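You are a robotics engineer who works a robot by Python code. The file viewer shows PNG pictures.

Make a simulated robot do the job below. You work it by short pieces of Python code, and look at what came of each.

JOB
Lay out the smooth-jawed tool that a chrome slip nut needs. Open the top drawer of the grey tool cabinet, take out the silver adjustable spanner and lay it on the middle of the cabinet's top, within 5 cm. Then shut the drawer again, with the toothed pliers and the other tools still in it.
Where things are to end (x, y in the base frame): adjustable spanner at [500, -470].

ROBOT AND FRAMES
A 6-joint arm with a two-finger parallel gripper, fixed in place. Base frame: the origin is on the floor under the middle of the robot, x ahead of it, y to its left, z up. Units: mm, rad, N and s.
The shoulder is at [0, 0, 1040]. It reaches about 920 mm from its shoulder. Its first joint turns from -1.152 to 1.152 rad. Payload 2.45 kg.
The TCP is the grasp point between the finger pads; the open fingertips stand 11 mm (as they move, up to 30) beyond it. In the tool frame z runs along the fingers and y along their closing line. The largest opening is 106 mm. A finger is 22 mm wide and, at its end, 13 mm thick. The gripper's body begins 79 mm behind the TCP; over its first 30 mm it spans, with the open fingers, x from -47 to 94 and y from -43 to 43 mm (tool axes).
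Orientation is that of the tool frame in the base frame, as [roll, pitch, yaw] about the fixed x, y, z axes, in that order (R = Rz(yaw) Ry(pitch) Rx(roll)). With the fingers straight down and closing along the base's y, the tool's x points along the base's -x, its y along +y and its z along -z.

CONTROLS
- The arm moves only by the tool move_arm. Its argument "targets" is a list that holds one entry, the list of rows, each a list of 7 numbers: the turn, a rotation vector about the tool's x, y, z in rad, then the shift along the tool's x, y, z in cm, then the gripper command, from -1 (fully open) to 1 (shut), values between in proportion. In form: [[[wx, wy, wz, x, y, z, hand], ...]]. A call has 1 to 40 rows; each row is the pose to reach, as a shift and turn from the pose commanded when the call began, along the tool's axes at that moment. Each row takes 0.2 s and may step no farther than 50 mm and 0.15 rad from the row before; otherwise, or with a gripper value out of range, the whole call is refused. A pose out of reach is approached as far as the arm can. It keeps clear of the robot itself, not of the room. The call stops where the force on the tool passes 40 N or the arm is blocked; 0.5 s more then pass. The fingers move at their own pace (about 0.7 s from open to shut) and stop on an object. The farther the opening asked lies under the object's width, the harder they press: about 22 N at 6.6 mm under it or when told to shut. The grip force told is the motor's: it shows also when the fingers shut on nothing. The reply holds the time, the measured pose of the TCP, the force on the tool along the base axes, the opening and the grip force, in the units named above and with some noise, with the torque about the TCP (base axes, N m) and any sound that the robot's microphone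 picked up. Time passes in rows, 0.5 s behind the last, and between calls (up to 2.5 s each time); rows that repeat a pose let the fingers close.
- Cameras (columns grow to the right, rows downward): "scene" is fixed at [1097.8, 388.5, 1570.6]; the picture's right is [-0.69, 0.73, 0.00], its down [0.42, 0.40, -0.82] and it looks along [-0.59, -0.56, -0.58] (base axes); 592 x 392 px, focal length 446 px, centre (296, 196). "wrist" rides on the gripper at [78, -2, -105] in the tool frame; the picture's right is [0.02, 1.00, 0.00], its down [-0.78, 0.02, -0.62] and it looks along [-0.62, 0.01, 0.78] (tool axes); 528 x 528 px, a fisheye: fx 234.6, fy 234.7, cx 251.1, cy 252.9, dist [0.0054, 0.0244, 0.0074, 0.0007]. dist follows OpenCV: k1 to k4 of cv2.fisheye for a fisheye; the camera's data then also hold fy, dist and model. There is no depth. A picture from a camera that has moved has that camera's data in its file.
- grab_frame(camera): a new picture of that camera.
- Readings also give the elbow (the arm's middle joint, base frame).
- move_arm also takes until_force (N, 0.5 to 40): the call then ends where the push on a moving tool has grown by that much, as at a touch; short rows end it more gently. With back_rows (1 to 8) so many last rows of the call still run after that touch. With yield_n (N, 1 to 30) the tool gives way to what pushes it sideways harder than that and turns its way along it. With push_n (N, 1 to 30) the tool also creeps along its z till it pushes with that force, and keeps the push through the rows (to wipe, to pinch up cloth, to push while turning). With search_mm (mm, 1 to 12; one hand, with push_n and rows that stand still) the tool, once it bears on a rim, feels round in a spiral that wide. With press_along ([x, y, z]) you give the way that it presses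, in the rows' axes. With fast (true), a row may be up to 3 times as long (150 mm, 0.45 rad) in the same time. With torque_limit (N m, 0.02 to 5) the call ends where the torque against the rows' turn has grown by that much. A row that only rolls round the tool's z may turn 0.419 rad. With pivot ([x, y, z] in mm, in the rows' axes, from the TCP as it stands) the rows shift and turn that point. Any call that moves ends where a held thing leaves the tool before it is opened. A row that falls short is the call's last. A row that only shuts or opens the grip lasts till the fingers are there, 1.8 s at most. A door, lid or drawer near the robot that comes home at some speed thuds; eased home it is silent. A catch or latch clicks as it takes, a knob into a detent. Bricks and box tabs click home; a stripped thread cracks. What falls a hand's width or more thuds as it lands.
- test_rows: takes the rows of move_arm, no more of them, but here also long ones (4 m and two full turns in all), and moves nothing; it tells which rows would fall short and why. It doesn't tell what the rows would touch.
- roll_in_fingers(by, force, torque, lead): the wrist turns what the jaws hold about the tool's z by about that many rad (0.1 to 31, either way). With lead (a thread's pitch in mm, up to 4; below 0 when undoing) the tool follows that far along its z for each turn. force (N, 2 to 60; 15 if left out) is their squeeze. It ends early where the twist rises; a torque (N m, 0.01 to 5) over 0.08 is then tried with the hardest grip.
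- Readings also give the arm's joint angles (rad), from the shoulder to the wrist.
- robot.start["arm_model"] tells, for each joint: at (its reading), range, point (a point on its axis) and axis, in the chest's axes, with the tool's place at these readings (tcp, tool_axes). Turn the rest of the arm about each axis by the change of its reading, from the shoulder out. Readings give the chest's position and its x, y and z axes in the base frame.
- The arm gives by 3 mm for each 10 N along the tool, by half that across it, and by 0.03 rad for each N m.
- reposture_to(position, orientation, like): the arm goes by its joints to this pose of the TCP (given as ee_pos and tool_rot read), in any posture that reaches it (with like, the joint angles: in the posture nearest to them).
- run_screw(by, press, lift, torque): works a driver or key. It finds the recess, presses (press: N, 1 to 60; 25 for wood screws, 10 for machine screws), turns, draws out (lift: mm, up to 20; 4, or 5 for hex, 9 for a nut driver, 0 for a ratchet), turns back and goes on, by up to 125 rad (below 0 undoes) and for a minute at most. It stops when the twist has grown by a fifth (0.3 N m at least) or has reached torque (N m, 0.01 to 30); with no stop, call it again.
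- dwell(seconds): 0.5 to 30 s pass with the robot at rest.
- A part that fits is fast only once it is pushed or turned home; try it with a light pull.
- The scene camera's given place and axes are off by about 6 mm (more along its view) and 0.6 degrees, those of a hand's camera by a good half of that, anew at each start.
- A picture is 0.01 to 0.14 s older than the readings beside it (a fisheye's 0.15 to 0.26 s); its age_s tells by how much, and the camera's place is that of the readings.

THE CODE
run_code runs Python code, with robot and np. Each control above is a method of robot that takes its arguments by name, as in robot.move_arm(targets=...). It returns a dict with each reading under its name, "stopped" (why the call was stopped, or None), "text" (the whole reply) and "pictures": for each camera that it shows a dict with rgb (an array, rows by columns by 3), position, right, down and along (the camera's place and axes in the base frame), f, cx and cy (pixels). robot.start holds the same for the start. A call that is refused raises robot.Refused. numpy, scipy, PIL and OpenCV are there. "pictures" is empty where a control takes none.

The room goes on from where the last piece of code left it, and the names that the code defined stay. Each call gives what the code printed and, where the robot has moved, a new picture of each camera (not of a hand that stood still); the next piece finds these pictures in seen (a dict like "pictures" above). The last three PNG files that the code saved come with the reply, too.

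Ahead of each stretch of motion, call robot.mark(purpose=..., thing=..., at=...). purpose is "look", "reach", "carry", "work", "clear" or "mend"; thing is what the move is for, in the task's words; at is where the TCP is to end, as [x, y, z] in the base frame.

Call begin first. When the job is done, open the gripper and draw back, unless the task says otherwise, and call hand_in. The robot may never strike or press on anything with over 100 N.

Request:
begin()

```text
The code runs in /workdir/runs/start0.
clock: 0.0
ee_pos: [328.0, -46.0, 1150.5]
tool_rot: [-3.142, -0.001, -3.14]
contact_force: [0.7, -0.2, -0.2]
moment: [0.02, -0.01, 0.02]
width: 106.2
finger_force: 0.0
joint angles: [0.14, -0.18, 0.0, 1.468, 0.0, 1.571, -0.14]
elbow: [-54.0, 10.4, 1345.5]
chest position: [0.1, -0.9, 1041.2]
chest axes: [[1.0, 0.0, 0.0], [0.0, 1.0, 0.0], [0.0, 0.0, 1.0]]
at 0 s; pictures: scene, wrist
```

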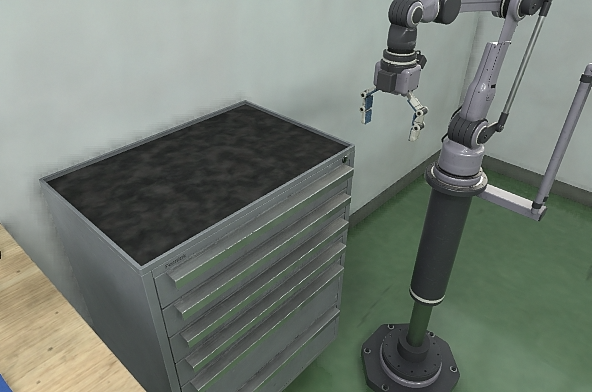

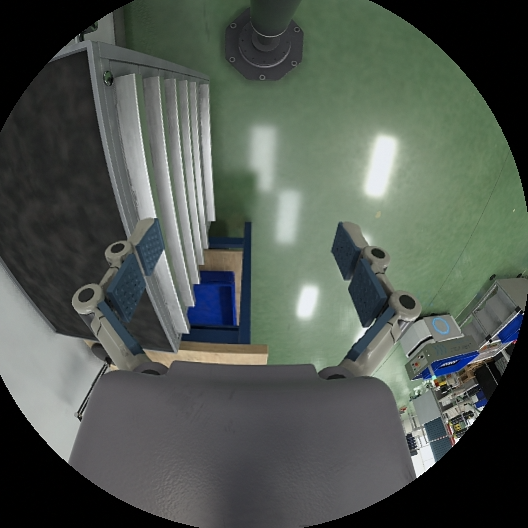

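```python
import numpy as np, cv2
from PIL import Image
s=robot.start
for k,v in s.items():
    if k!='pictures': print(k, v)
for c,p in s['pictures'].items():
    print(c,{k:v for k,v in p.items() if k!='rgb'})
Image.fromarray(s['pictures']['scene']['rgb']).resize((592*3,392*3),Image.LANCZOS).save('scene.png')
Image.fromarray(s['pictures']['wrist']['rgb']).resize((528*3,528*3),Image.LANCZOS).save('wrist.png')
```

```text
stopped None
text clock: 0.0
ee_pos: [328.0, -46.0, 1150.5]
tool_rot: [-3.142, -0.001, -3.14]
contact_force: [0.7, -0.2, -0.2]
moment: [0.02, -0.01, 0.02]
width: 106.2
finger_force: 0.0
joint angles: [0.14, -0.18, 0.0, 1.468, 0.0, 1.571, -0.14]
elbow: [-54.0, 10.4, 1345.5]
chest position: [0.1, -0.9, 1041.2]
chest axes: [[1.0, 0.0, 0.0], [0.0, 1.0, 0.0], [0.0, 0.0, 1.0]]
clock 0.0
ee_pos [328.0, -46.0, 1150.5]
tool_rot [-3.142, -0.001, -3.14]
contact_force [0.7, -0.2, -0.2]
moment [0.02, -0.01, 0.02]
width 106.2
finger_force 0.0
joint angles [0.14, -0.18, 0.0, 1.468, 0.0, 1.571, -0.14]
elbow [-54.0, 10.4, 1345.5]
chest position [0.1, -0.9, 1041.2]
chest axes [[1.0, 0.0, 0.0], [0.0, 1.0, 0.0], [0.0, 0.0, 1.0]]
arm_model {'at': [0.14032, -0.1789, 0.0, 1.46817, 0.0, 1.57045, -0.1405], 'range': [[-1.11701, 1.11701], [-0.90757, 1.46608], [0.0, 0.0], [0.48869, 2.9147], [-2.86234, 2.86234], [-2.00713, 2.00713], [-3.00197, 3.00197]], 'point': [[0.0, 0.0, -115.0], [0.0, 0.0, 0.0], [-16.5, 2.3, 92.1], [-55.0, 7.8, 307.0], [228.7, -32.3, 336.5], [327.7, -46.3, 336.5], [327.7, -46.3, 272.5]], 'axis': [[0.0, 0.0, -1.0], [0.0, 0.0, 0.0], [0.0, 0.0, 0.0], [0.0, 0.0, 0.0], [0.9902, -0.1399, 0.0], [0.1399, 0.9902, 0.0], [0.0003, 0.0, -1.0]], 'slides': [False, False, False, False, False, False, False], 'tcp': [327.8, -46.3, 110.5], 'tool_axes': [[-1.0, -0.0001, -0.0003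], [-0.0001, 1.0, 0.0], [0.0003, 0.0, -1.0]]}
scene {'position': array([1097.8,  388.5, 1570.6]), 'right': array([-0.6871,  0.7266,  0.    ]), 'down': array([ 0.4182,  0.3954, -0.8178]), 'along': array([-0.5942, -0.5619, -0.5755]), 'f': 446.0, 'cx': 296.0, 'cy': 196.0, 'age_s': 0.108}
wrist {'position': array([ 251.3,  -47.5, 1255.3]), 'right': array([-2.070e-02,  9.998e-01, -3.000e-04]), 'down': array([0.7834, 0.0164, 0.6213]), 'along': array([ 0.6211,  0.0127, -0.7836]), 'f': 234.6, 'cx': 251.1, 'cy': 252.9, 'fy': 234.7, 'dist': array([0.0054, 0.0244, 0.0074, 0.0007]), 'model': 'fisheye', 'age_s': 0.241}
at 0 s; pictures: scene.png, wrist.png
```

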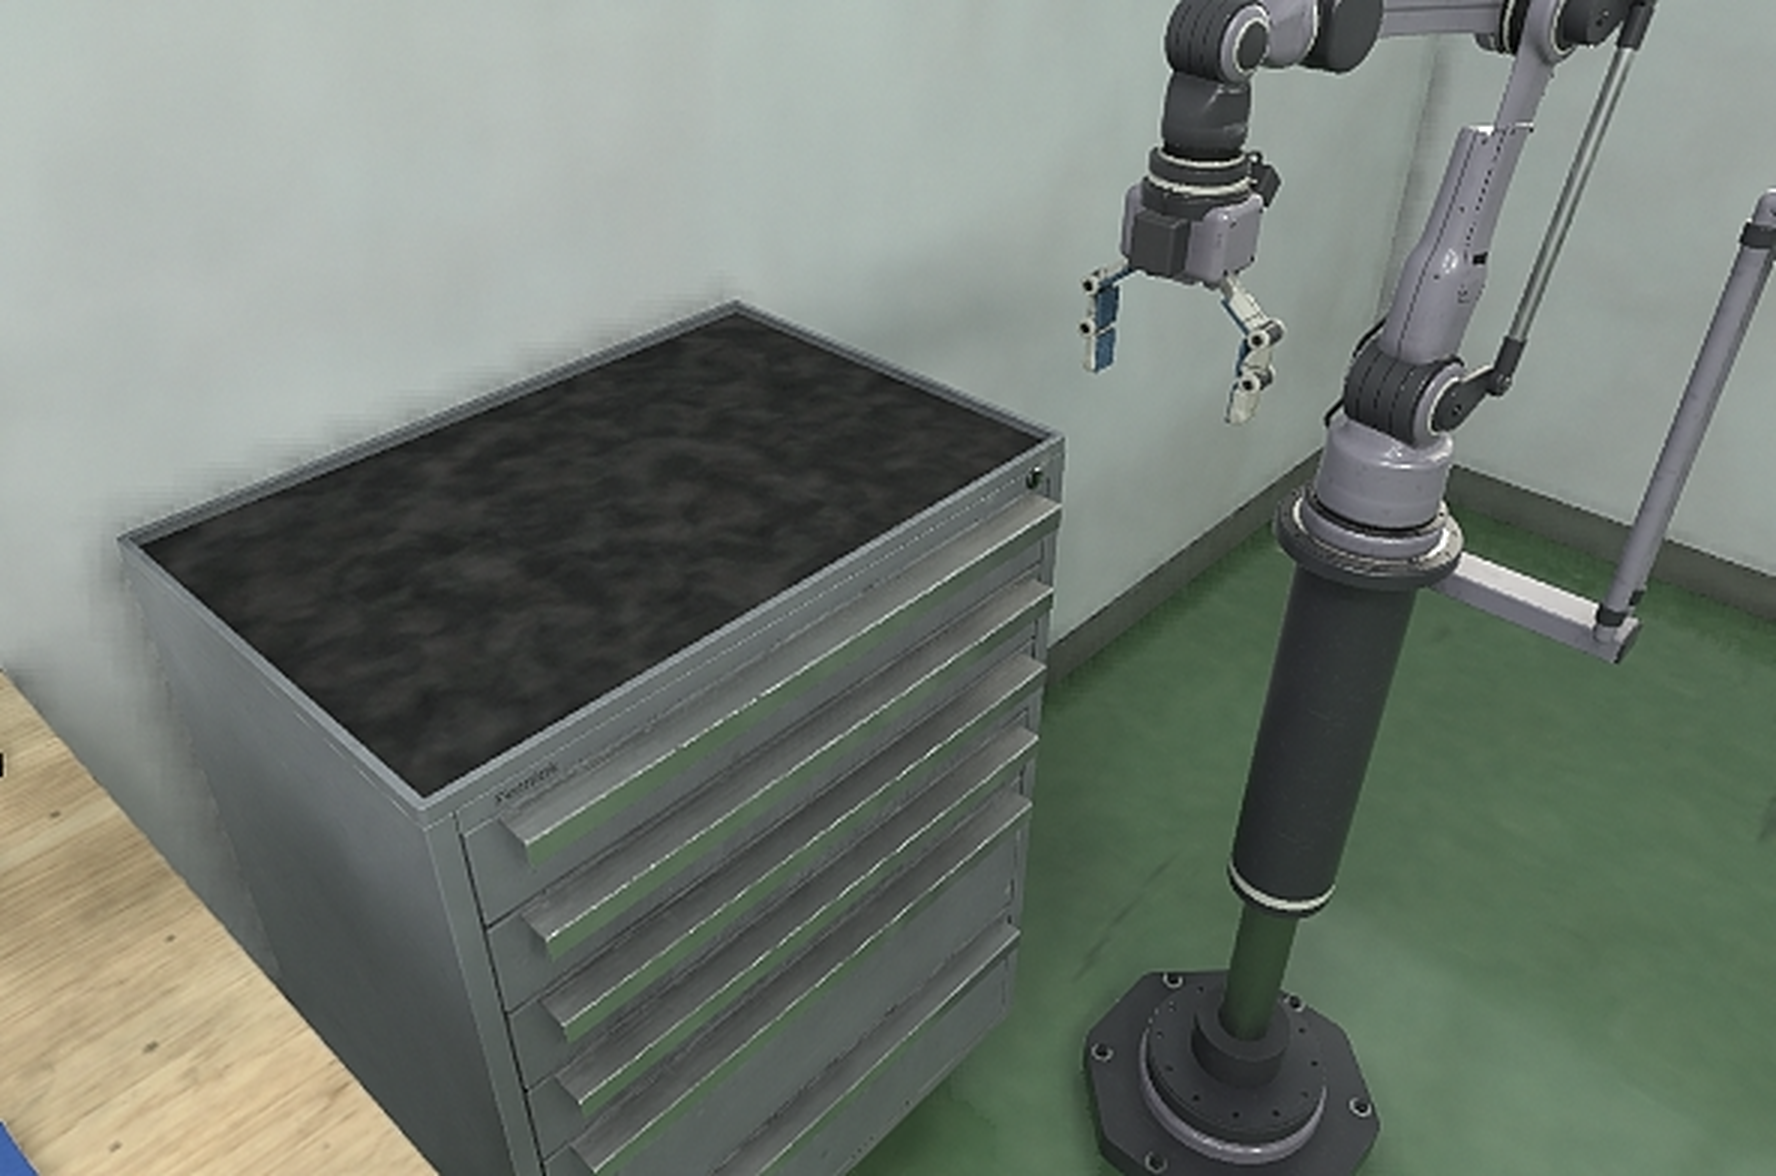

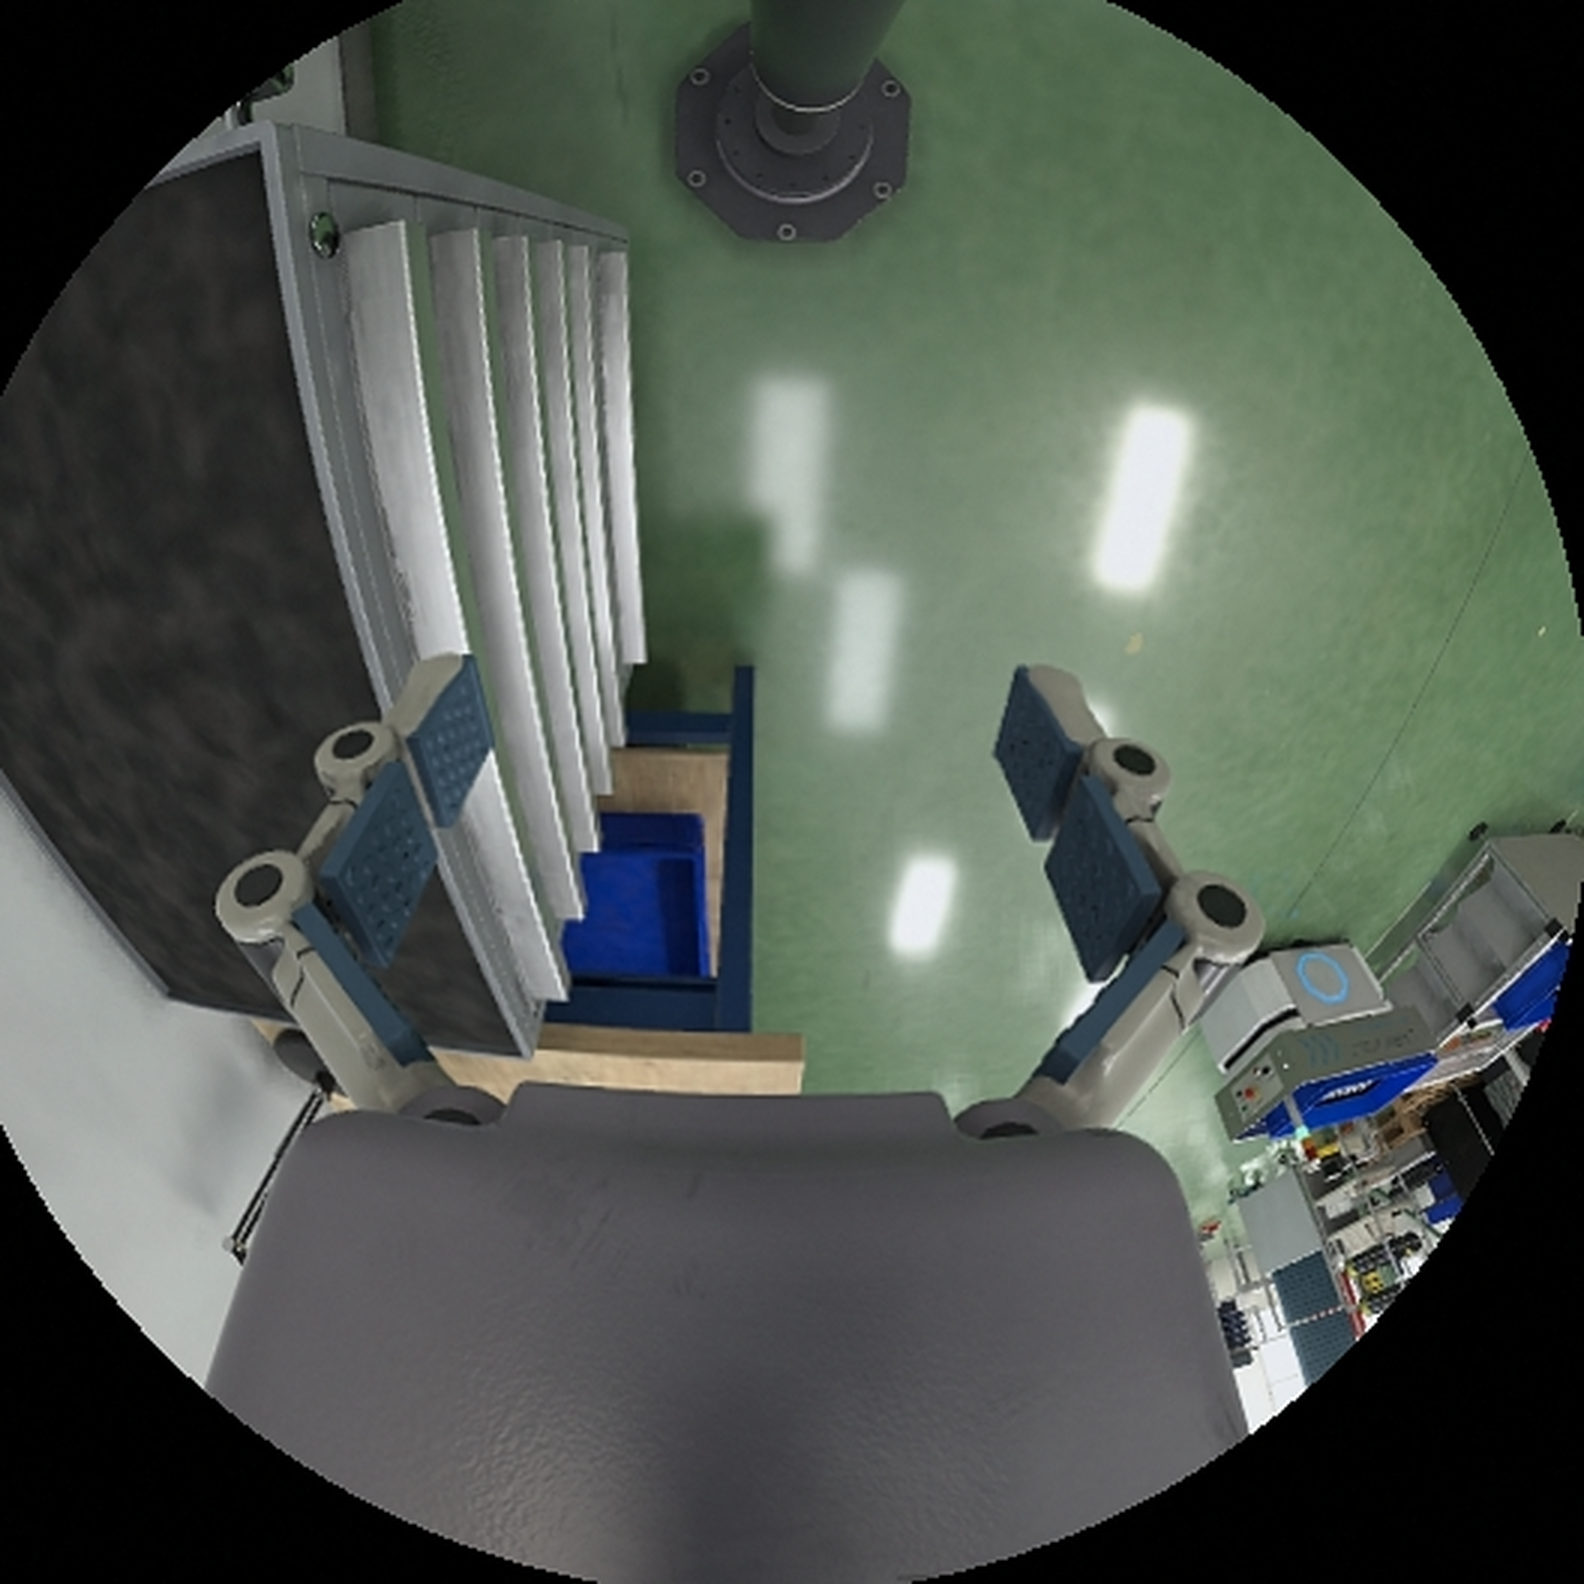

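```python
from scipy.spatial.transform import Rotation as Rot
def avg(cam,n=6):
    ps=[robot.grab_frame(camera=cam)['pictures'][cam] for _ in range(n)]
    p=dict(ps[0]); p['rgb']=np.mean([q['rgb'].astype(float) for q in ps],0).round().astype(np.uint8)
    for k in ('position','right','down','along'): p[k]=np.mean([q[k] for q in ps],0)
    return p
def ray(p,u,v):
    if p.get('model')=='fisheye':
        x=(u-p['cx'])/p['f']; y=(v-p['cy'])/p['fy']; rd=np.hypot(x,y); th=rd; k=p['dist']
        for _ in range(30):
            fth=th*(1+k[0]*th**2+k[1]*th**4+k[2]*th**6+k[3]*th**8)-rd
            th-=fth/(1+3*k[0]*th**2+5*k[1]*th**4+7*k[2]*th**6+9*k[3]*th**8)
        d=np.array([x/rd*np.sin(th),y/rd*np.sin(th),np.cos(th)])
    else:
        d=np.array([(u-p['cx'])/p['f'],(v-p['cy'])/p['f'],1.])
    d=d[0]*np.array(p['right'])+d[1]*np.array(p['down'])+d[2]*np.array(p['along'])
    return np.array(p['position'],float),d/np.linalg.norm(d)
def proj(p,X):
    D=np.array(X,float)-p['position']; x,y,z=D@p['right'],D@p['down'],D@p['along']
    if p.get('model')=='fisheye':
        r=np.hypot(x,y); th=np.arctan2(r,z); k=p['dist']; td=th*(1+k[0]*th**2+k[1]*th**4+k[2]*th**6+k[3]*th**8)
        return np.array([p['cx']+p['f']*td*x/r,p['cy']+p['fy']*td*y/r])
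    return np.array([p['cx']+p['f']*x/z,p['cy']+p['f']*y/z])
def tri(*obs):
    A=np.zeros((3,3));b=np.zeros(3);R=[]
    for p,u,v in obs:
        o,d=ray(p,u,v);M=np.eye(3)-np.outer(d,d);A+=M;b+=M@o;R.append((o,M))
    X=np.linalg.solve(A,b)
    return X.round(1),[round(float(np.linalg.norm(M@(X-o))),1) for o,M in R]
def onplane(p,u,v,val,ax=2):
    o,d=ray(p,u,v); return (o+d*(val-o[ax])/d[ax]).round(1)
def crop(p,x0,y0,x1,y1,sc,name,gain=1.0,grid=10):
    im=p['rgb'][y0:y1,x0:x1]
    im=cv2.resize(im,None,fx=sc,fy=sc,interpolation=cv2.INTER_CUBIC)
    im=np.clip(im.astype(float)*gain,0,255).astype(np.uint8).copy()
    for x in range((x0//grid+1)*grid,x1,grid):
        X=int((x-x0+0.5)*sc); cv2.line(im,(X,0),(X,8),(255,255,0),1); cv2.putText(im,str(x),(X-12,20),0,0.4,(255,255,0),1)
    for y in range((y0//grid+1)*grid,y1,grid):
        Y=int((y-y0+0.5)*sc); cv2.line(im,(0,Y),(8,Y),(255,255,0),1); cv2.putText(im,str(y),(10,Y+4),0,0.4,(255,255,0),1)
    if name: Image.fromarray(im).save(name)
    return im
S0=avg('scene');W0=avg('wrist')
a=crop(S0,130,245,210,325,10,None,1.3); b=crop(S0,300,130,380,210,10,None,1.3)
Image.fromarray(np.hstack([a,b])).save('a.png')
a=crop(W0,80,30,160,110,10,None,1.1); b=crop(W0,140,290,220,370,10,None,1.1)
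Image.fromarray(np.hstack([a,b])).save('b.png')
```

```text
at 0 s; pictures: a.png, b.png
```

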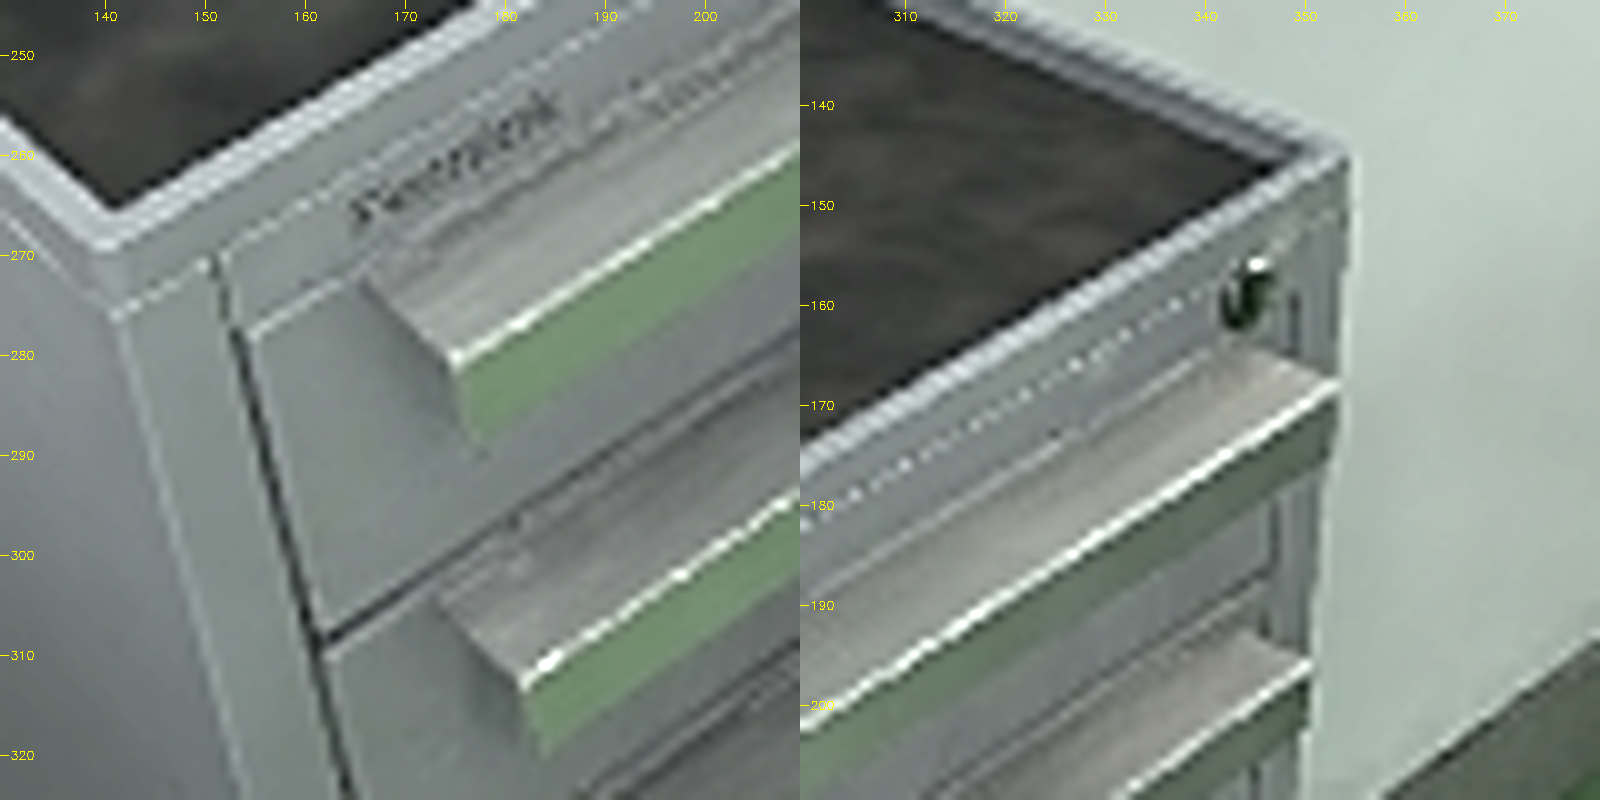

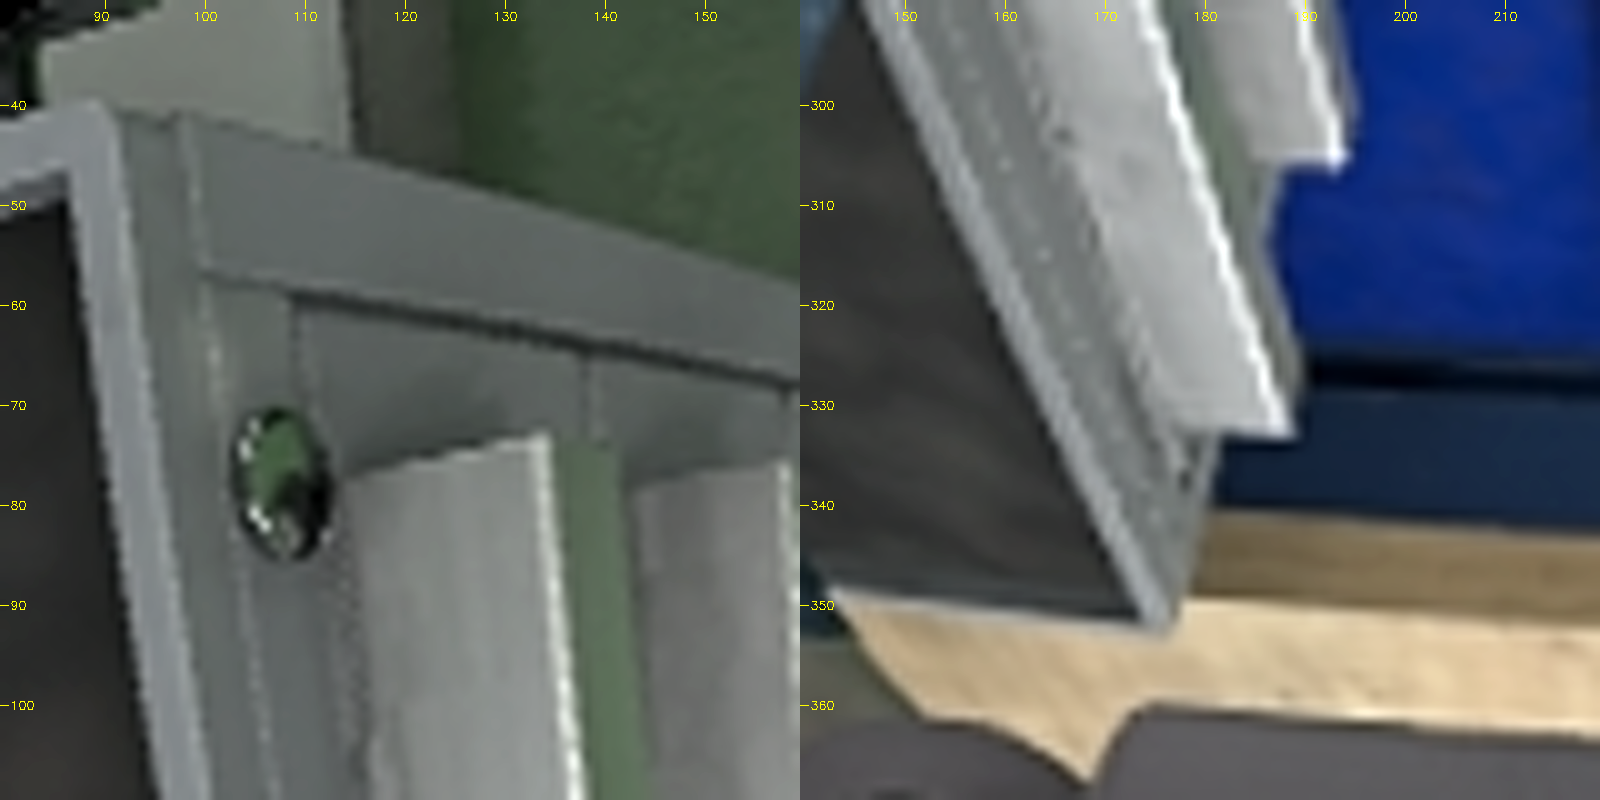

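```python
pts={
'top near front':((354.3,145),(89.7,39.7)),
'top far front':((139.8,269.5),(176.3,352.7)),
'rail near outer top':((353.2,168),(134,73)),
'rail near inner top':((343.5,163.5),(113.5,77.7)),
'rail near lip bottom':((352.6,174.8),(141,74.3)),
'rail far outer top':((175,280.5),(187.5,333)),
'rail far inner top':((165.5,272.5),(176,332.3)),
'lock':((344.3,159),(107.7,78)),
'rail2 near outer top':((350.3,196),(158,75.3)),
'rail2 far outer top':((181.7,313),(193.3,306)),
'top far back':((39.3,179.7),(55.5,332)),
}
for k,(a,b) in pts.items(): print(k,tri((S0,*a),(W0,*b)))
for z in (990,1000,1010):
    print(z,[onplane(S0,*uv,z) for uv in [(354.3,145),(139.8,269.5),(39.3,179.7),(245.3,99.5)]])
# check of scene cam with the robot
for X in [(328,-46-53-6,1139.5),(328,-46+53+6,1139.5),(0,0,1040),(0,0,0)]:
    print(X,proj(S0,X)*3+1,proj(W0,X)*3+1)
```

```text
top near front (array([ 157.6, -261.4,  949.1]), [7.8, 7.8])
top far front (array([ 854. , -250.7,  960.3]), [4.3, 4.3])
rail near outer top (array([ 210.5, -219.9,  913.1]), [8.8, 8.8])
rail near inner top (array([ 210.8, -254.4,  912.8]), [9.0, 9.0])
rail near lip bottom (array([ 211.9, -218.8,  891.9]), [8.8, 8.8])
rail far outer top (array([ 805.6, -214.9,  919.8]), [4.5, 4.5])
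rail far inner top (array([ 806.2, -248.2,  919.8]), [4.1, 4.1])
lock (array([ 211. , -253.8,  928.3]), [8.0, 8.0])
rail2 near outer top (array([ 210.5, -220.2,  817.5]), [9.6, 9.6])
rail2 far outer top (array([ 805.9, -215. ,  822.7]), [5.2, 5.2])
top far back (array([ 859.1, -720.1,  955.3]), [6.3, 6.3])
990 [array([ 216.2, -228.4,  990. ]), array([ 865.1, -225.6,  990. ]), array([ 870.1, -669.8,  990. ]), array([ 214.2, -675. ,  990. ])]
1000 [array([ 231.4, -217.8, 1000. ]), array([ 869.1, -215. , 1000. ]), array([ 874. , -651.6, 1000. ]), array([ 229.4, -656.7, 1000. ])]
1010 [array([ 246.6, -207.2, 1010. ]), array([ 873.1, -204.4, 1010. ]), array([ 877.9, -633.4, 1010. ]), array([ 244.6, -638.4, 1010. ])]
(328, -105, 1139.5) [1120.91809077  365.04038905] [469.35589251 697.88535895]
(328, 13, 1139.5) [1262.86540392  416.95258221] [1036.22096343  707.69182913]
(0, 0, 1040) [1426.04980298  385.57785598] [ 969.31598688 -585.22857749]
(0, 0, 0) [1244.90771207 1095.49248984] [788.16957412 136.52935988]
at 0 s; pictures: none, as the robot has not moved
```

```python
a=crop(S0,355,312,465,392,8,None,1.8); b=crop(W0,215,5,315,85,8,None,1.8)
Image.fromarray(np.hstack([a,b])).save('a.png')
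crop(S0,345,0,455,150,9,'b.png',1.2)
crop(W0,60,205,440,395,4,'c.png',1.2,20);
```

```text
at 0 s; pictures: a.png, b.png, c.png
```

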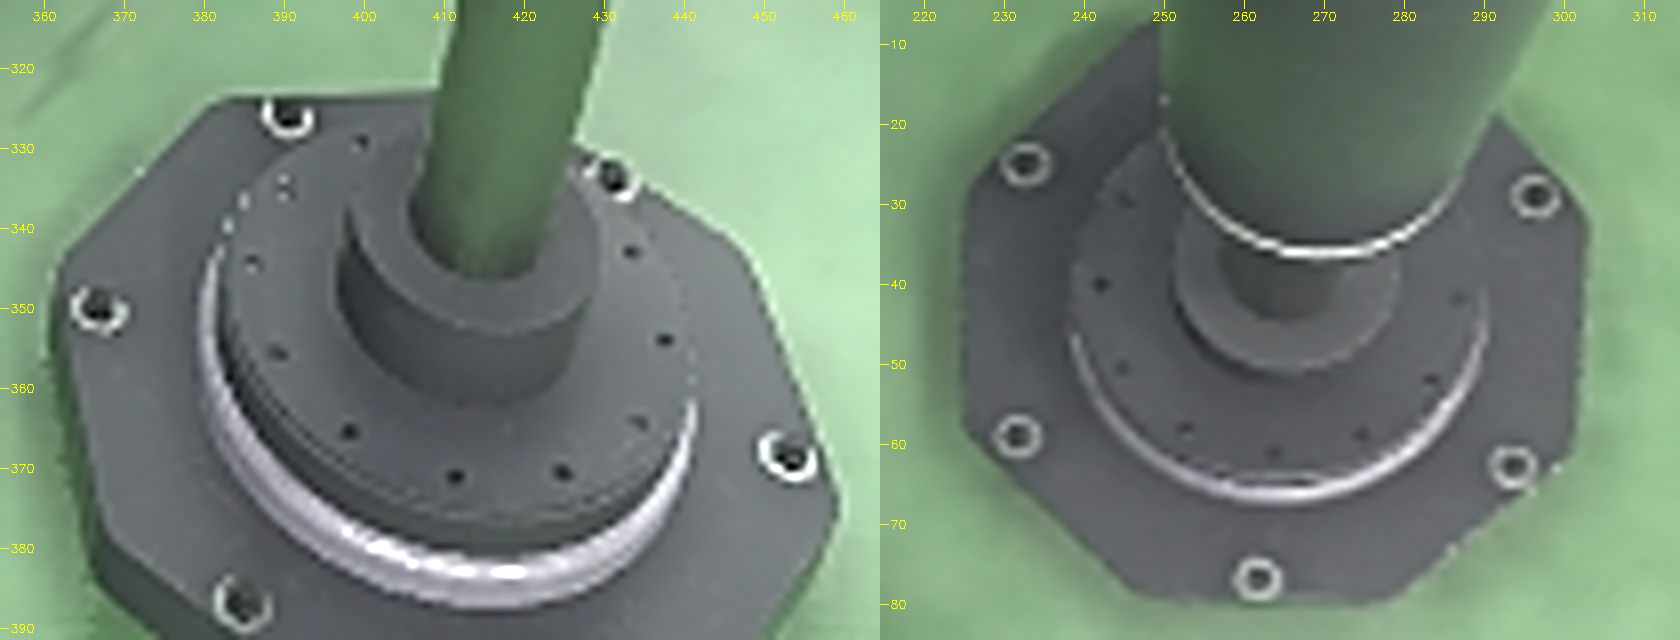

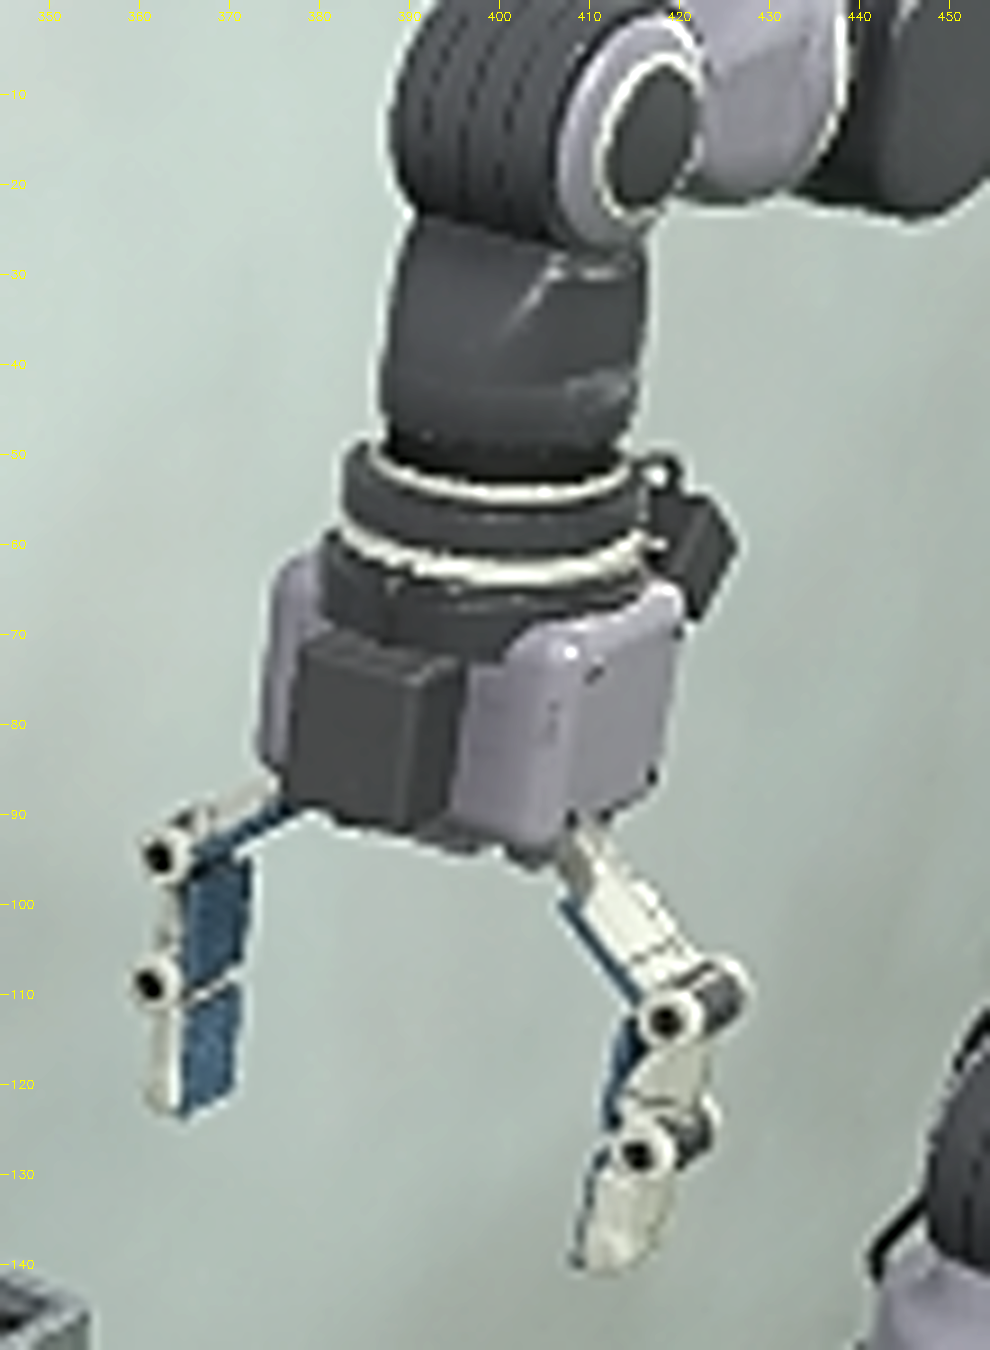

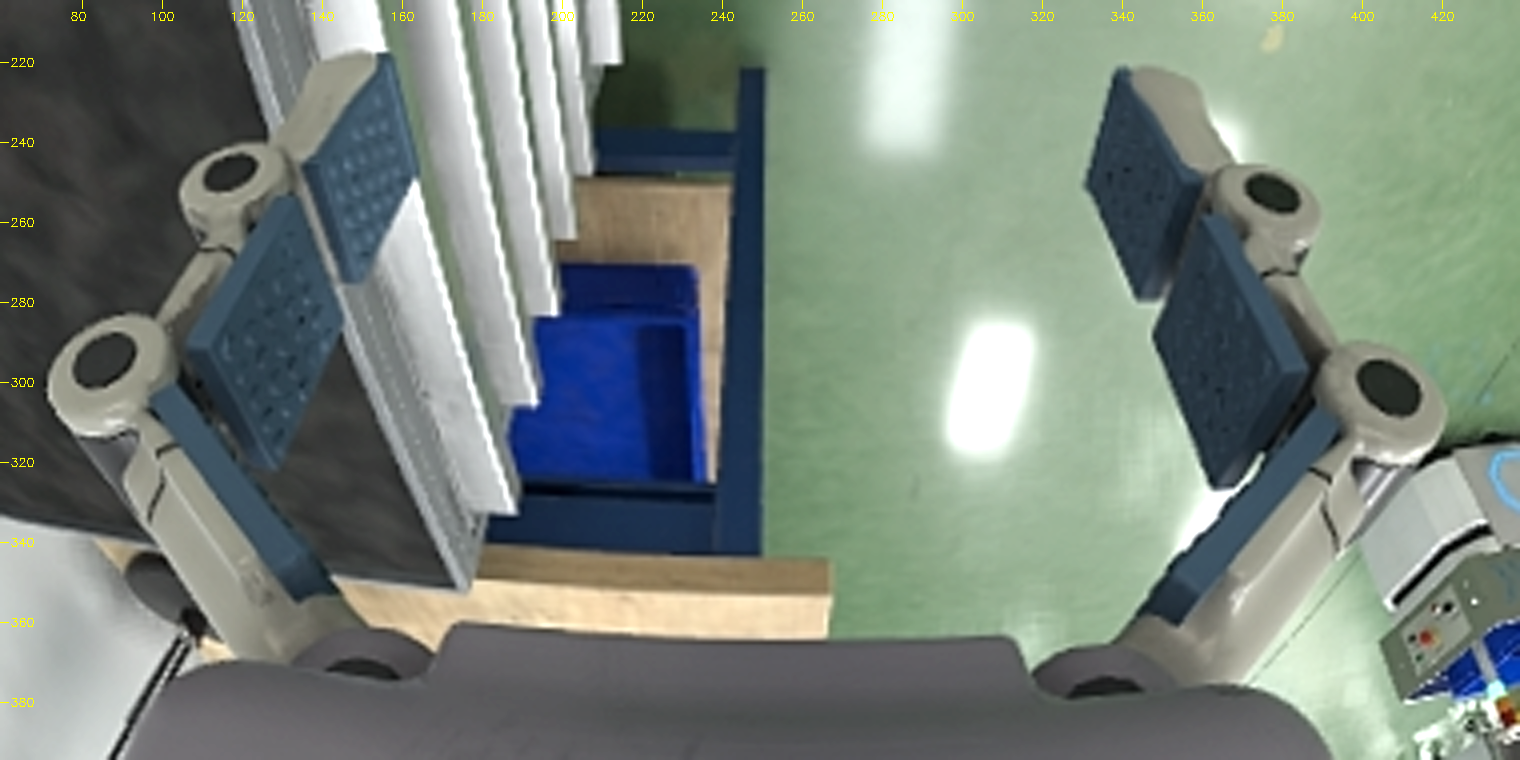

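```python
from scipy.optimize import least_squares
def adj(p,c):  # c: shift & turn in camera axes
    q=dict(p); B=np.array([p['right'],p['down'],p['along']]).T
    q['position']=np.array(p['position'])+B@c[:3]
    B2=B@Rot.from_rotvec(c[3:6]).as_matrix()
    q['right'],q['down'],q['along']=B2.T
    return q
P0=np.array([327.9,-46.2,1150.5]); R0=Rot.from_euler('xyz',[np.pi,0,np.pi]).as_matrix()
names=['r','h','ba','hx','hy1','hz1','hy2','hz2','cx','cy','yaw','W','D','H','rw','rz','rd','rl','pitch','px','fy']
x0=np.array([0]*12+[170,30,0,12,65,-50,62,-18,500,-470,0,350,235,960,297,918,33,21,96,10,0],float)
def res(x,show=False):
    S=adj(S0,x[:6]);Wc=adj(W0,x[6:12]);v=dict(zip(names,x[12:]));r=[]
    def ob(p,X,uv,s=0.5):
        e=(proj(p,X)-uv); r.extend(e/s)
        if show: print(np.round(X,1),uv,e.round(1))
    b=lambda a:np.array([v['r']*np.cos(np.radians(a)+v['ba']),v['r']*np.sin(np.radians(a)+v['ba']),v['h']])
    for a,uv in [(0,(384.7,386.8)),(-60,(366.8,350)),(-120,(390.5,325.6)),(180,(431.2,333.7)),(120,(453,368.3))]: ob(S,b(a),uv)
    for a,uv in [(0,(261.7,77)),(-60,(231.6,59)),(-120,(232.6,24.8)),(60,(293.6,62.8)),(120,(296.3,28.8))]: ob(Wc,b(a),uv)
    T=lambda *a:P0+R0@np.array(a)
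    ob(S,T(-v['hx'],-v['hy1'],v['hz1']),(362.2,94.7));ob(S,T(-v['hx'],-v['hy2'],v['hz2']),(361.2,108.8))
    ob(S,T(-v['hx'],v['hy1'],v['hz1']),(418.5,112.8));ob(S,T(-v['hx'],v['hy2'],v['hz2']),(415.3,127.6))
    ob(Wc,T(v['hx'],-v['hy1'],v['hz1']),(85.7,294.3));ob(Wc,T(v['hx'],-v['hy2'],v['hz2']),(117,247.6))
    ob(Wc,T(v['hx'],v['hy1'],v['hz1']),(406.6,301.4));ob(Wc,T(v['hx'],v['hy2'],v['hz2']),(377.6,252.6))
    px=v['px']
    ob(S,T(-px,-53,11),(364.7,123.6),1);ob(S,T(px,-53,11),(370.4,120.8),1);ob(S,T(-px,53,11),(408.5,140.5),1)
    ob(Wc,T(px,-53,11),(156.5,217.5),1.5);ob(Wc,T(-px,-53,11),(163.5,248.5),1.5);ob(Wc,T(px,53,11),(338.5,221.5),1.5);ob(Wc,T(-px,53,11),(331,251.5),1.5)
    Rc=Rot.from_euler('z',v['yaw']).as_matrix(); C=lambda *a:np.array([v['cx'],v['cy'],0])+Rc@np.array(a)
    F=v['D']+v['fy']
    M={'top near front':C(-v['W'],v['D'],v['H']),'top far front':C(v['W'],v['D'],v['H']),'top far back':C(v['W'],-v['D'],v['H']),
     'rail near outer top':C(-v['rw'],F+v['rd'],v['rz']),'rail near inner top':C(-v['rw'],F,v['rz']),'rail near lip bottom':C(-v['rw'],F+v['rd'],v['rz']-v['rl']),
     'rail far outer top':C(v['rw'],F+v['rd'],v['rz']),'rail far inner top':C(v['rw'],F,v['rz']),
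     'rail2 near outer top':C(-v['rw'],F+v['rd'],v['rz']-v['pitch']),'rail2 far outer top':C(v['rw'],F+v['rd'],v['rz']-v['pitch'])}
    for k,X in M.items(): ob(S,X,pts[k][0],0.7);ob(Wc,X,pts[k][1],0.7)
    ob(S,C(-v['W'],-v['D'],v['H']),(245.3,99.5),0.7)
    ob(S,C(v['rw'],F+v['rd'],v['rz']-v['rl']),(177,289),0.7)
    r.extend(x[:3]/np.array([5,5,9]));r.extend(x[3:6]/0.009);r.extend(x[6:9]/3);r.extend(x[9:12]/0.005);r.append(v['fy']/3);r.append((px-10)/1)
    return np.array(r)
sol=least_squares(res,x0,x_scale='jac'); res(sol.x,True)
sd=np.sqrt(np.diag(np.linalg.inv(sol.jac.T@sol.jac)))
print(sol.x[:12].round(4),sd[:12].round(4)); print({n:(round(a,3),round(b,3)) for n,a,b in zip(names,sol.x[12:],sd[12:])})
cS=sol.x[:6].copy();cW=sol.x[6:12].copy()
```

```text
[165.7  -3.9  41.8] (384.7, 386.8) [0.  0.1]
[  79.5 -145.5   41.8] (366.8, 350) [-0.  -0.1]
[ -86.3 -141.6   41.8] (390.5, 325.6) [-0.1  0.1]
[-165.7    3.9   41.8] (431.2, 333.7) [-0.2  0.1]
[-79.5 145.5  41.8] (453, 368.3) [ 0.1 -0.2]
[165.7  -3.9  41.8] (261.7, 77) [ 0.  -0.1]
[  79.5 -145.5   41.8] (231.6, 59) [-0.1 -0.1]
[ -86.3 -141.6   41.8] (232.6, 24.8) [ 0.1 -0. ]
[ 86.3 141.6  41.8] (293.6, 62.8) [0. 0.]
[-79.5 145.5  41.8] (296.3, 28.8) [0.1 0.2]
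[ 339.7 -112.3 1201.6] (362.2, 94.7) [ 0.2 -0.1]
[ 339.7 -111.6 1169.7] (361.2, 108.8) [0.1 0. ]
[ 339.7   19.9 1201.6] (418.5, 112.8) [-0.2  0.2]
[ 339.7   19.2 1169.7] (415.3, 127.6) [-0.   0.2]
[ 316.1 -112.3 1201.6] (85.7, 294.3) [-0.1  0.2]
[ 316.1 -111.6 1169.7] (117, 247.6) [-0.  -0.1]
[ 316.1   19.9 1201.6] (406.6, 301.4) [-0.  -0.2]
[ 316.1   19.2 1169.7] (377.6, 252.6) [-0.   0.2]
[ 338.9  -99.2 1139.5] (364.7, 123.6) [ 0.2 -0.3]
[ 316.9  -99.2 1139.5] (370.4, 120.8) [ 0.3 -0.7]
[ 338.9    6.8 1139.5] (408.5, 140.5) [-0.8 -1.3]
[ 316.9  -99.2 1139.5] (156.5, 217.5) [1.2 0.3]
[ 338.9  -99.2 1139.5] (163.5, 248.5) [ 1. -1.]
[ 316.9    6.8 1139.5] (338.5, 221.5) [-0.1 -0. ]
[ 338.9    6.8 1139.5] (331, 251.5) [-0.5 -0.6]
[ 163.  -239.7  965.5] (354.3, 145) [ 0.1 -0.4]
[ 163.  -239.7  965.5] (89.7, 39.7) [0.2 0.2]
[ 838.6 -240.4  965.5] (139.8, 269.5) [-0.1  0.2]
[ 838.6 -240.4  965.5] (176.3, 352.7) [0.1 0.1]
[ 838.  -692.9  965.5] (39.3, 179.7) [0.1 0. ]
[ 838.  -692.9  965.5] (55.5, 332) [-0.8  0.4]
[ 210.7 -204.4  925.2] (353.2, 168) [-0.  -0.1]
[ 210.7 -204.4  925.2] (134, 73) [-0.3  0.3]
[ 210.6 -237.1  925.2] (343.5, 163.5) [0.2 0.2]
[ 210.6 -237.1  925.2] (113.5, 77.7) [-0.6 -0.2]
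[ 210.7 -204.4  902. ] (352.6, 174.8) [-0.1  0.2]
[ 210.7 -204.4  902. ] (141, 74.3) [-0.2 -0.4]
[ 791.  -205.1  925.2] (175, 280.5) [0.1 0.2]
[ 791.  -205.1  925.2] (187.5, 333) [ 0.3 -0.2]
[ 790.9 -237.7  925.2] (165.5, 272.5) [0.  0.1]
[ 790.9 -237.7  925.2] (176, 332.3) [ 0.3 -0.4]
[ 210.7 -204.4  831.2] (350.3, 196) [ 0.2 -0.1]
[ 210.7 -204.4  831.2] (158, 75.3) [0.4 0.5]
[ 791.  -205.1  831.2] (181.7, 313) [ 0.1 -0.2]
[ 791.  -205.1  831.2] (193.3, 306) [0.2 0. ]
[ 162.5 -692.1  965.5] (245.3, 99.5) [0.4 0.5]
[ 791.  -205.1  902. ] (177, 289) [-0.2 -0. ]
[ 3.04030e+00 -5.76000e-01  1.06854e+01  1.00000e-04  1.53000e-02
  1.40000e-03  2.25250e+00 -1.21740e+00  1.48070e+00 -1.60000e-03
 -3.00000e-03 -4.20000e-03] [2.5208e+00 2.4149e+00 6.5063e+00 2.1000e-03 2.3000e-03 2.3000e-03
 3.8390e-01 4.8230e-01 9.7250e-01 1.6000e-03 2.4000e-03 1.5000e-03]
{'r': (np.float64(165.794), np.float64(1.147)), 'h': (np.float64(41.811), np.float64(7.268)), 'ba': (np.float64(-0.024), np.float64(0.005)), 'hx': (np.float64(11.801), np.float64(0.88)), 'hy1': (np.float64(66.134), np.float64(0.734)), 'hz1': (np.float64(-51.106), np.float64(0.921)), 'hy2': (np.float64(65.407), np.float64(0.701)), 'hz2': (np.float64(-19.161), np.float64(1.099)), 'cx': (np.float64(500.527), np.float64(2.005)), 'cy': (np.float64(-466.279), np.float64(3.076)), 'yaw': (np.float64(-0.001), np.float64(0.003)), 'W': (np.float64(337.763), np.float64(2.151)), 'D': (np.float64(226.225), np.float64(2.011)), 'H': (np.float64(965.458), np.float64(1.797)), 'rw': (np.float64(290.151), np.float64(1.794)), 'rz': (np.float64(925.17), np.float64(1.84)), 'rd': (np.float64(32.641), np.float64(0.997)), 'rl': (np.float64(23.196), np.float64(1.567)), 'pitch': (np.float64(93.991), np.float64(1.627)), 'px': (np.float64(10.955), np.float64(0.465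)), 'fy': (np.float64(2.662), np.float64(1.238))}
at 0 s; pictures: none, as the robot has not moved
```

```python
from scipy.spatial.transform import Slerp
from scipy.interpolate import CubicSpline
cmd={'p':P0.copy(),'R':R0.copy(),'w':106.}
hand=lambda w:float(np.clip(1-2*w/106,-1,1))
def rows_of(poses,base=None):
    b=base or cmd; out=[]
    for p,R,w in poses:
        out.append([*map(float,Rot.from_matrix(b['R'].T@R).as_rotvec()),*map(float,b['R'].T@(np.array(p)-b['p'])/10),hand(w)])
    return out
def ease(t): t=np.clip(t,0,1); return t*t*(3-2*t)
def bez(P,t):
    P=[np.array(p,float) for p in P]
    while len(P)>1: P=[a*(1-t)+b*t for a,b in zip(P[:-1],P[1:])]
    return P[0]
def path(ctrl,R1,w1,n,rspan=(0,1),wspan=(0,1),start=None):
    b=start or cmd; sl=Slerp([0,1],Rot.from_matrix([b['R'],R1])); out=[]
    for i in range(1,n+1):
        t=i/n
        out.append((bez([b['p']]+list(ctrl),ease(t)),sl(ease((t-rspan[0])/(rspan[1]-rspan[0]))).as_matrix(),b['w']+(w1-b['w'])*np.clip((t-wspan[0])/(wspan[1]-wspan[0]),0,1)))
    return out
def steps(poses):
    q=[(cmd['p'],cmd['R'],0)]+poses
    return round(max(np.linalg.norm(a[0]-b[0]) for a,b in zip(q,q[1:])),1),round(max(Rot.from_matrix(a[1].T@b[1]).magnitude() for a,b in zip(q,q[1:])),3)
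def go(poses,**kw):
    global last
    r=robot.move_arm(targets=[rows_of(poses)],**kw); last=r
    print(r['text'])
    if r['stopped'] or 'yield_n' in kw or 'push_n' in kw:
        cmd.update(p=np.array(r['ee_pos'],float),R=Rot.from_euler('xyz',r['tool_rot']).as_matrix(),w=poses[-1][2])
    else: cmd.update(p=np.array(poses[-1][0],float),R=poses[-1][1],w=poses[-1][2])
    return r
Rz=lambda d:Rot.from_euler('z',d,degrees=True).as_matrix()
Rside=Rot.from_euler('x',-90,degrees=True).as_matrix()@R0
for yaw in (0,12):
    Rh=Rz(yaw)@Rside; G=np.array([500,-198,913.5]); pre=G-Rh[:,2]*55
    ps=path([(390,-46,1060),pre-Rh[:,2]*70,pre],Rh,60,18,rspan=(0,0.95))
    print(yaw,Rh[:,2].round(2),steps(ps))
    t=robot.test_rows(targets=[rows_of(ps+[(G+np.array([0,d,0]),Rh,60) for d in (0,100,200,250,300,330,360,400)])]); print(t['text'])
```

```text
0 [ 0. -1. -0.] (np.float64(31.7), 0.138)
would fall short: row 22, 23, 24, 25, 26 (row 22: joint 5 at its end (1 is at the shoulder); short by 39.0 mm and 0.0 rad; no clear posture reaches the last pose from here; it does with the tool turned by [0.367, 0.0, 0.367] rad about the base axes)
12 [ 0.21 -0.98 -0.  ] (np.float64(30.4), 0.139)
would fall short: row 25, 26 (row 25: joint 5 at its end (1 is at the shoulder); short by 33.0 mm and 0.017 rad; no clear posture reaches the last pose from here; it does with the tool turned by [0.175, 0.035, 0.192] rad about the base axes)
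at 0 s; pictures: scene, wrist
```

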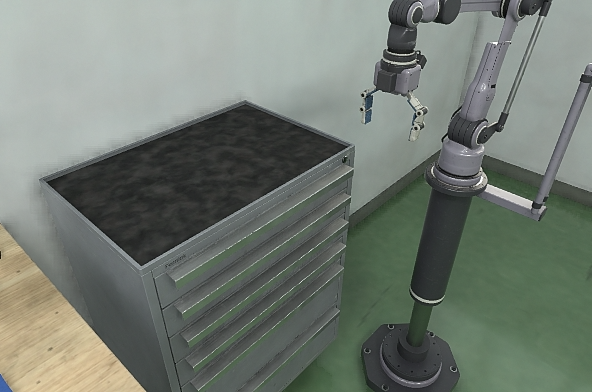

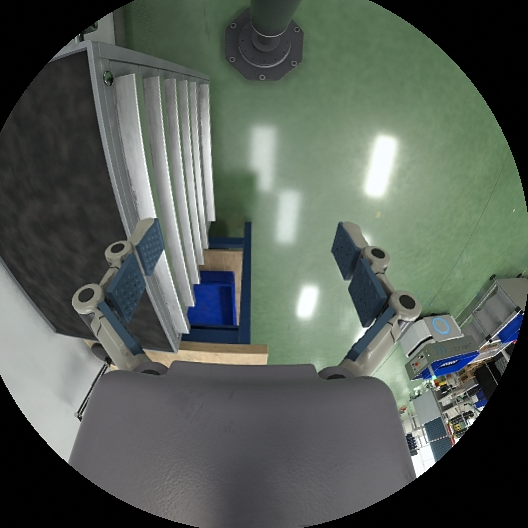

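```python
Rh=Rz(20)@Rside; G=np.array([497,-199,913.5]); pre=G-Rh[:,2]*55
ps=path([(390,-46,1060),pre-Rh[:,2]*70,pre],Rh,56,18,rspan=(0,0.95))
t=robot.test_rows(targets=[rows_of(ps+[(G+np.array([0,d,0]),Rh,60) for d in (0,100,200,250,300,330,360,400)])]); print(t['text'],steps(ps))
robot.mark(purpose='reach',thing='top drawer handle',at=G.tolist())
r=go(ps)
```

```text
would fall short: row 14, 15, 16, 17, 18, 19, 20 (row 14: joint 3 at its end (1 is at the shoulder); short by 3.0 mm and 0.017 rad; another posture of the arm reaches the last pose) (np.float64(29.5), 0.14)
clock: 3.3
ee_pos: [467.2, -120.8, 924.0]
tool_rot: [-1.73, 0.022, -2.823]
contact_force: [-0.2, -0.5, 0.0]
moment: [-0.01, 0.0, 0.01]
width: 66.9
finger_force: 0.0
joint angles: [-0.225, 0.88, 0.0, 2.911, -1.412, 1.475, 0.009]
elbow: [232.6, 55.8, 1240.5]
out of reach, approached as far as the arm can: row 14 (row 14: joint 3 at its end (1 is at the shoulder); short by 4.0 mm and 0.017 rad)
joints allow a turn about the tool's z of: [2.967, -2.967]
chest position: [0.1, -0.9, 1041.2]
chest axes: [[1.0, 0.0, 0.0], [0.0, 1.0, 0.0], [0.0, 0.0, 1.0]]
at 3 s; pictures: scene, wrist
```

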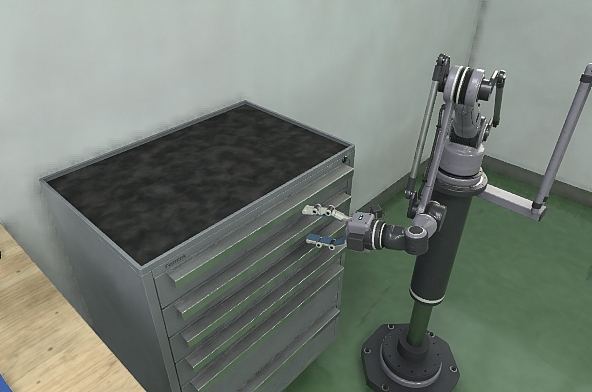

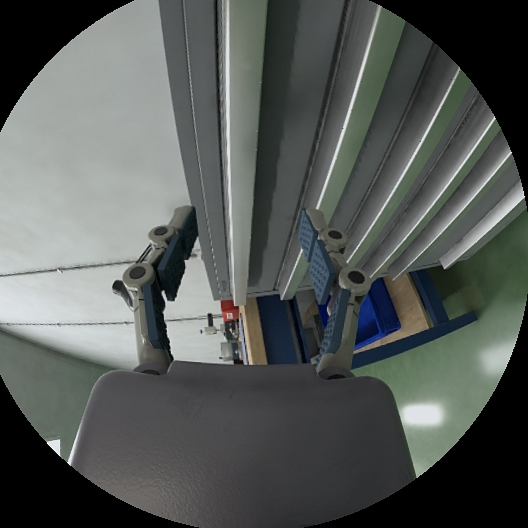

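```python
def sync(r): cmd.update(p=np.array(r['ee_pos'],float),R=Rot.from_euler('xyz',r['tool_rot']).as_matrix())
sync(last); cmd['w']=67.
def go(poses,**kw):
    global last
    t=robot.test_rows(targets=[rows_of(poses)])
    if 'would fall short' in t['text']:
        print('NOT MOVED',t['text']); raise SystemError('short')
    r=robot.move_arm(targets=[rows_of(poses)],**kw); last=r
    print(r['text'])
    if r['stopped'] or 'yield_n' in kw or 'push_n' in kw or 'out of reach' in r['text']:
        sync(r); cmd['w']=poses[-1][2]
    else: cmd.update(p=np.array(poses[-1][0],float),R=poses[-1][1],w=poses[-1][2])
    return r
W1=adj(avg('wrist',4),cW)
im=crop(W1,160,0,400,330,4,None,1.2,20)
for X in [(x,y,z) for x in range(350,800,20) for y,z in [(-204.7,925.2),(-204.7,902),(-240,965.5),(-204.7,831.2),(-204.7,808)]]:
    u=(proj(W1,X)-[160,0]+0.5)*4; cv2.circle(im,(int(u[0]),int(u[1])),2,(255,0,0),-1)
Image.fromarray(im).save('a.png')
for gx,yaw in [(500,12),(510,14),(520,15),(530,18),(540,20)]:
    Rh=Rz(yaw)@Rside; G=np.array([gx,-199,913.5])
    ps=path([G-Rh[:,2]*55,G],Rh,56,7,rspan=(0,0.7))
    print(gx,yaw,robot.test_rows(targets=[rows_of(ps+[(G+np.array([0,d,0]),Rh,60) for d in (100,200,250,300,330,360,400)])])['text'])
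```

```text
500 12 would fall short: row 13, 14 (row 13: joint 5 at its end (1 is at the shoulder); short by 33.0 mm and 0.017 rad; no clear posture reaches the last pose from here; it does with the tool turned by [0.175, 0.035, 0.192] rad about the base axes)
510 14 would fall short: row 14 (row 14: joint 5 at its end (1 is at the shoulder); short by 43.0 mm and 0.017 rad; no clear posture reaches the last pose from here; it does with the tool turned by [0.175, 0.052, 0.192] rad about the base axes)
520 15 would fall short: row 14 (row 14: joint 5 at its end (1 is at the shoulder); short by 22.0 mm and 0.017 rad; no clear posture reaches the last pose from here; it does with the tool turned by [0.244, 0.07, 0.0] rad about the base axes)
530 18 every row is in reach
540 20 every row is in reach
at 3 s; pictures: scene, wrist, a.png
```

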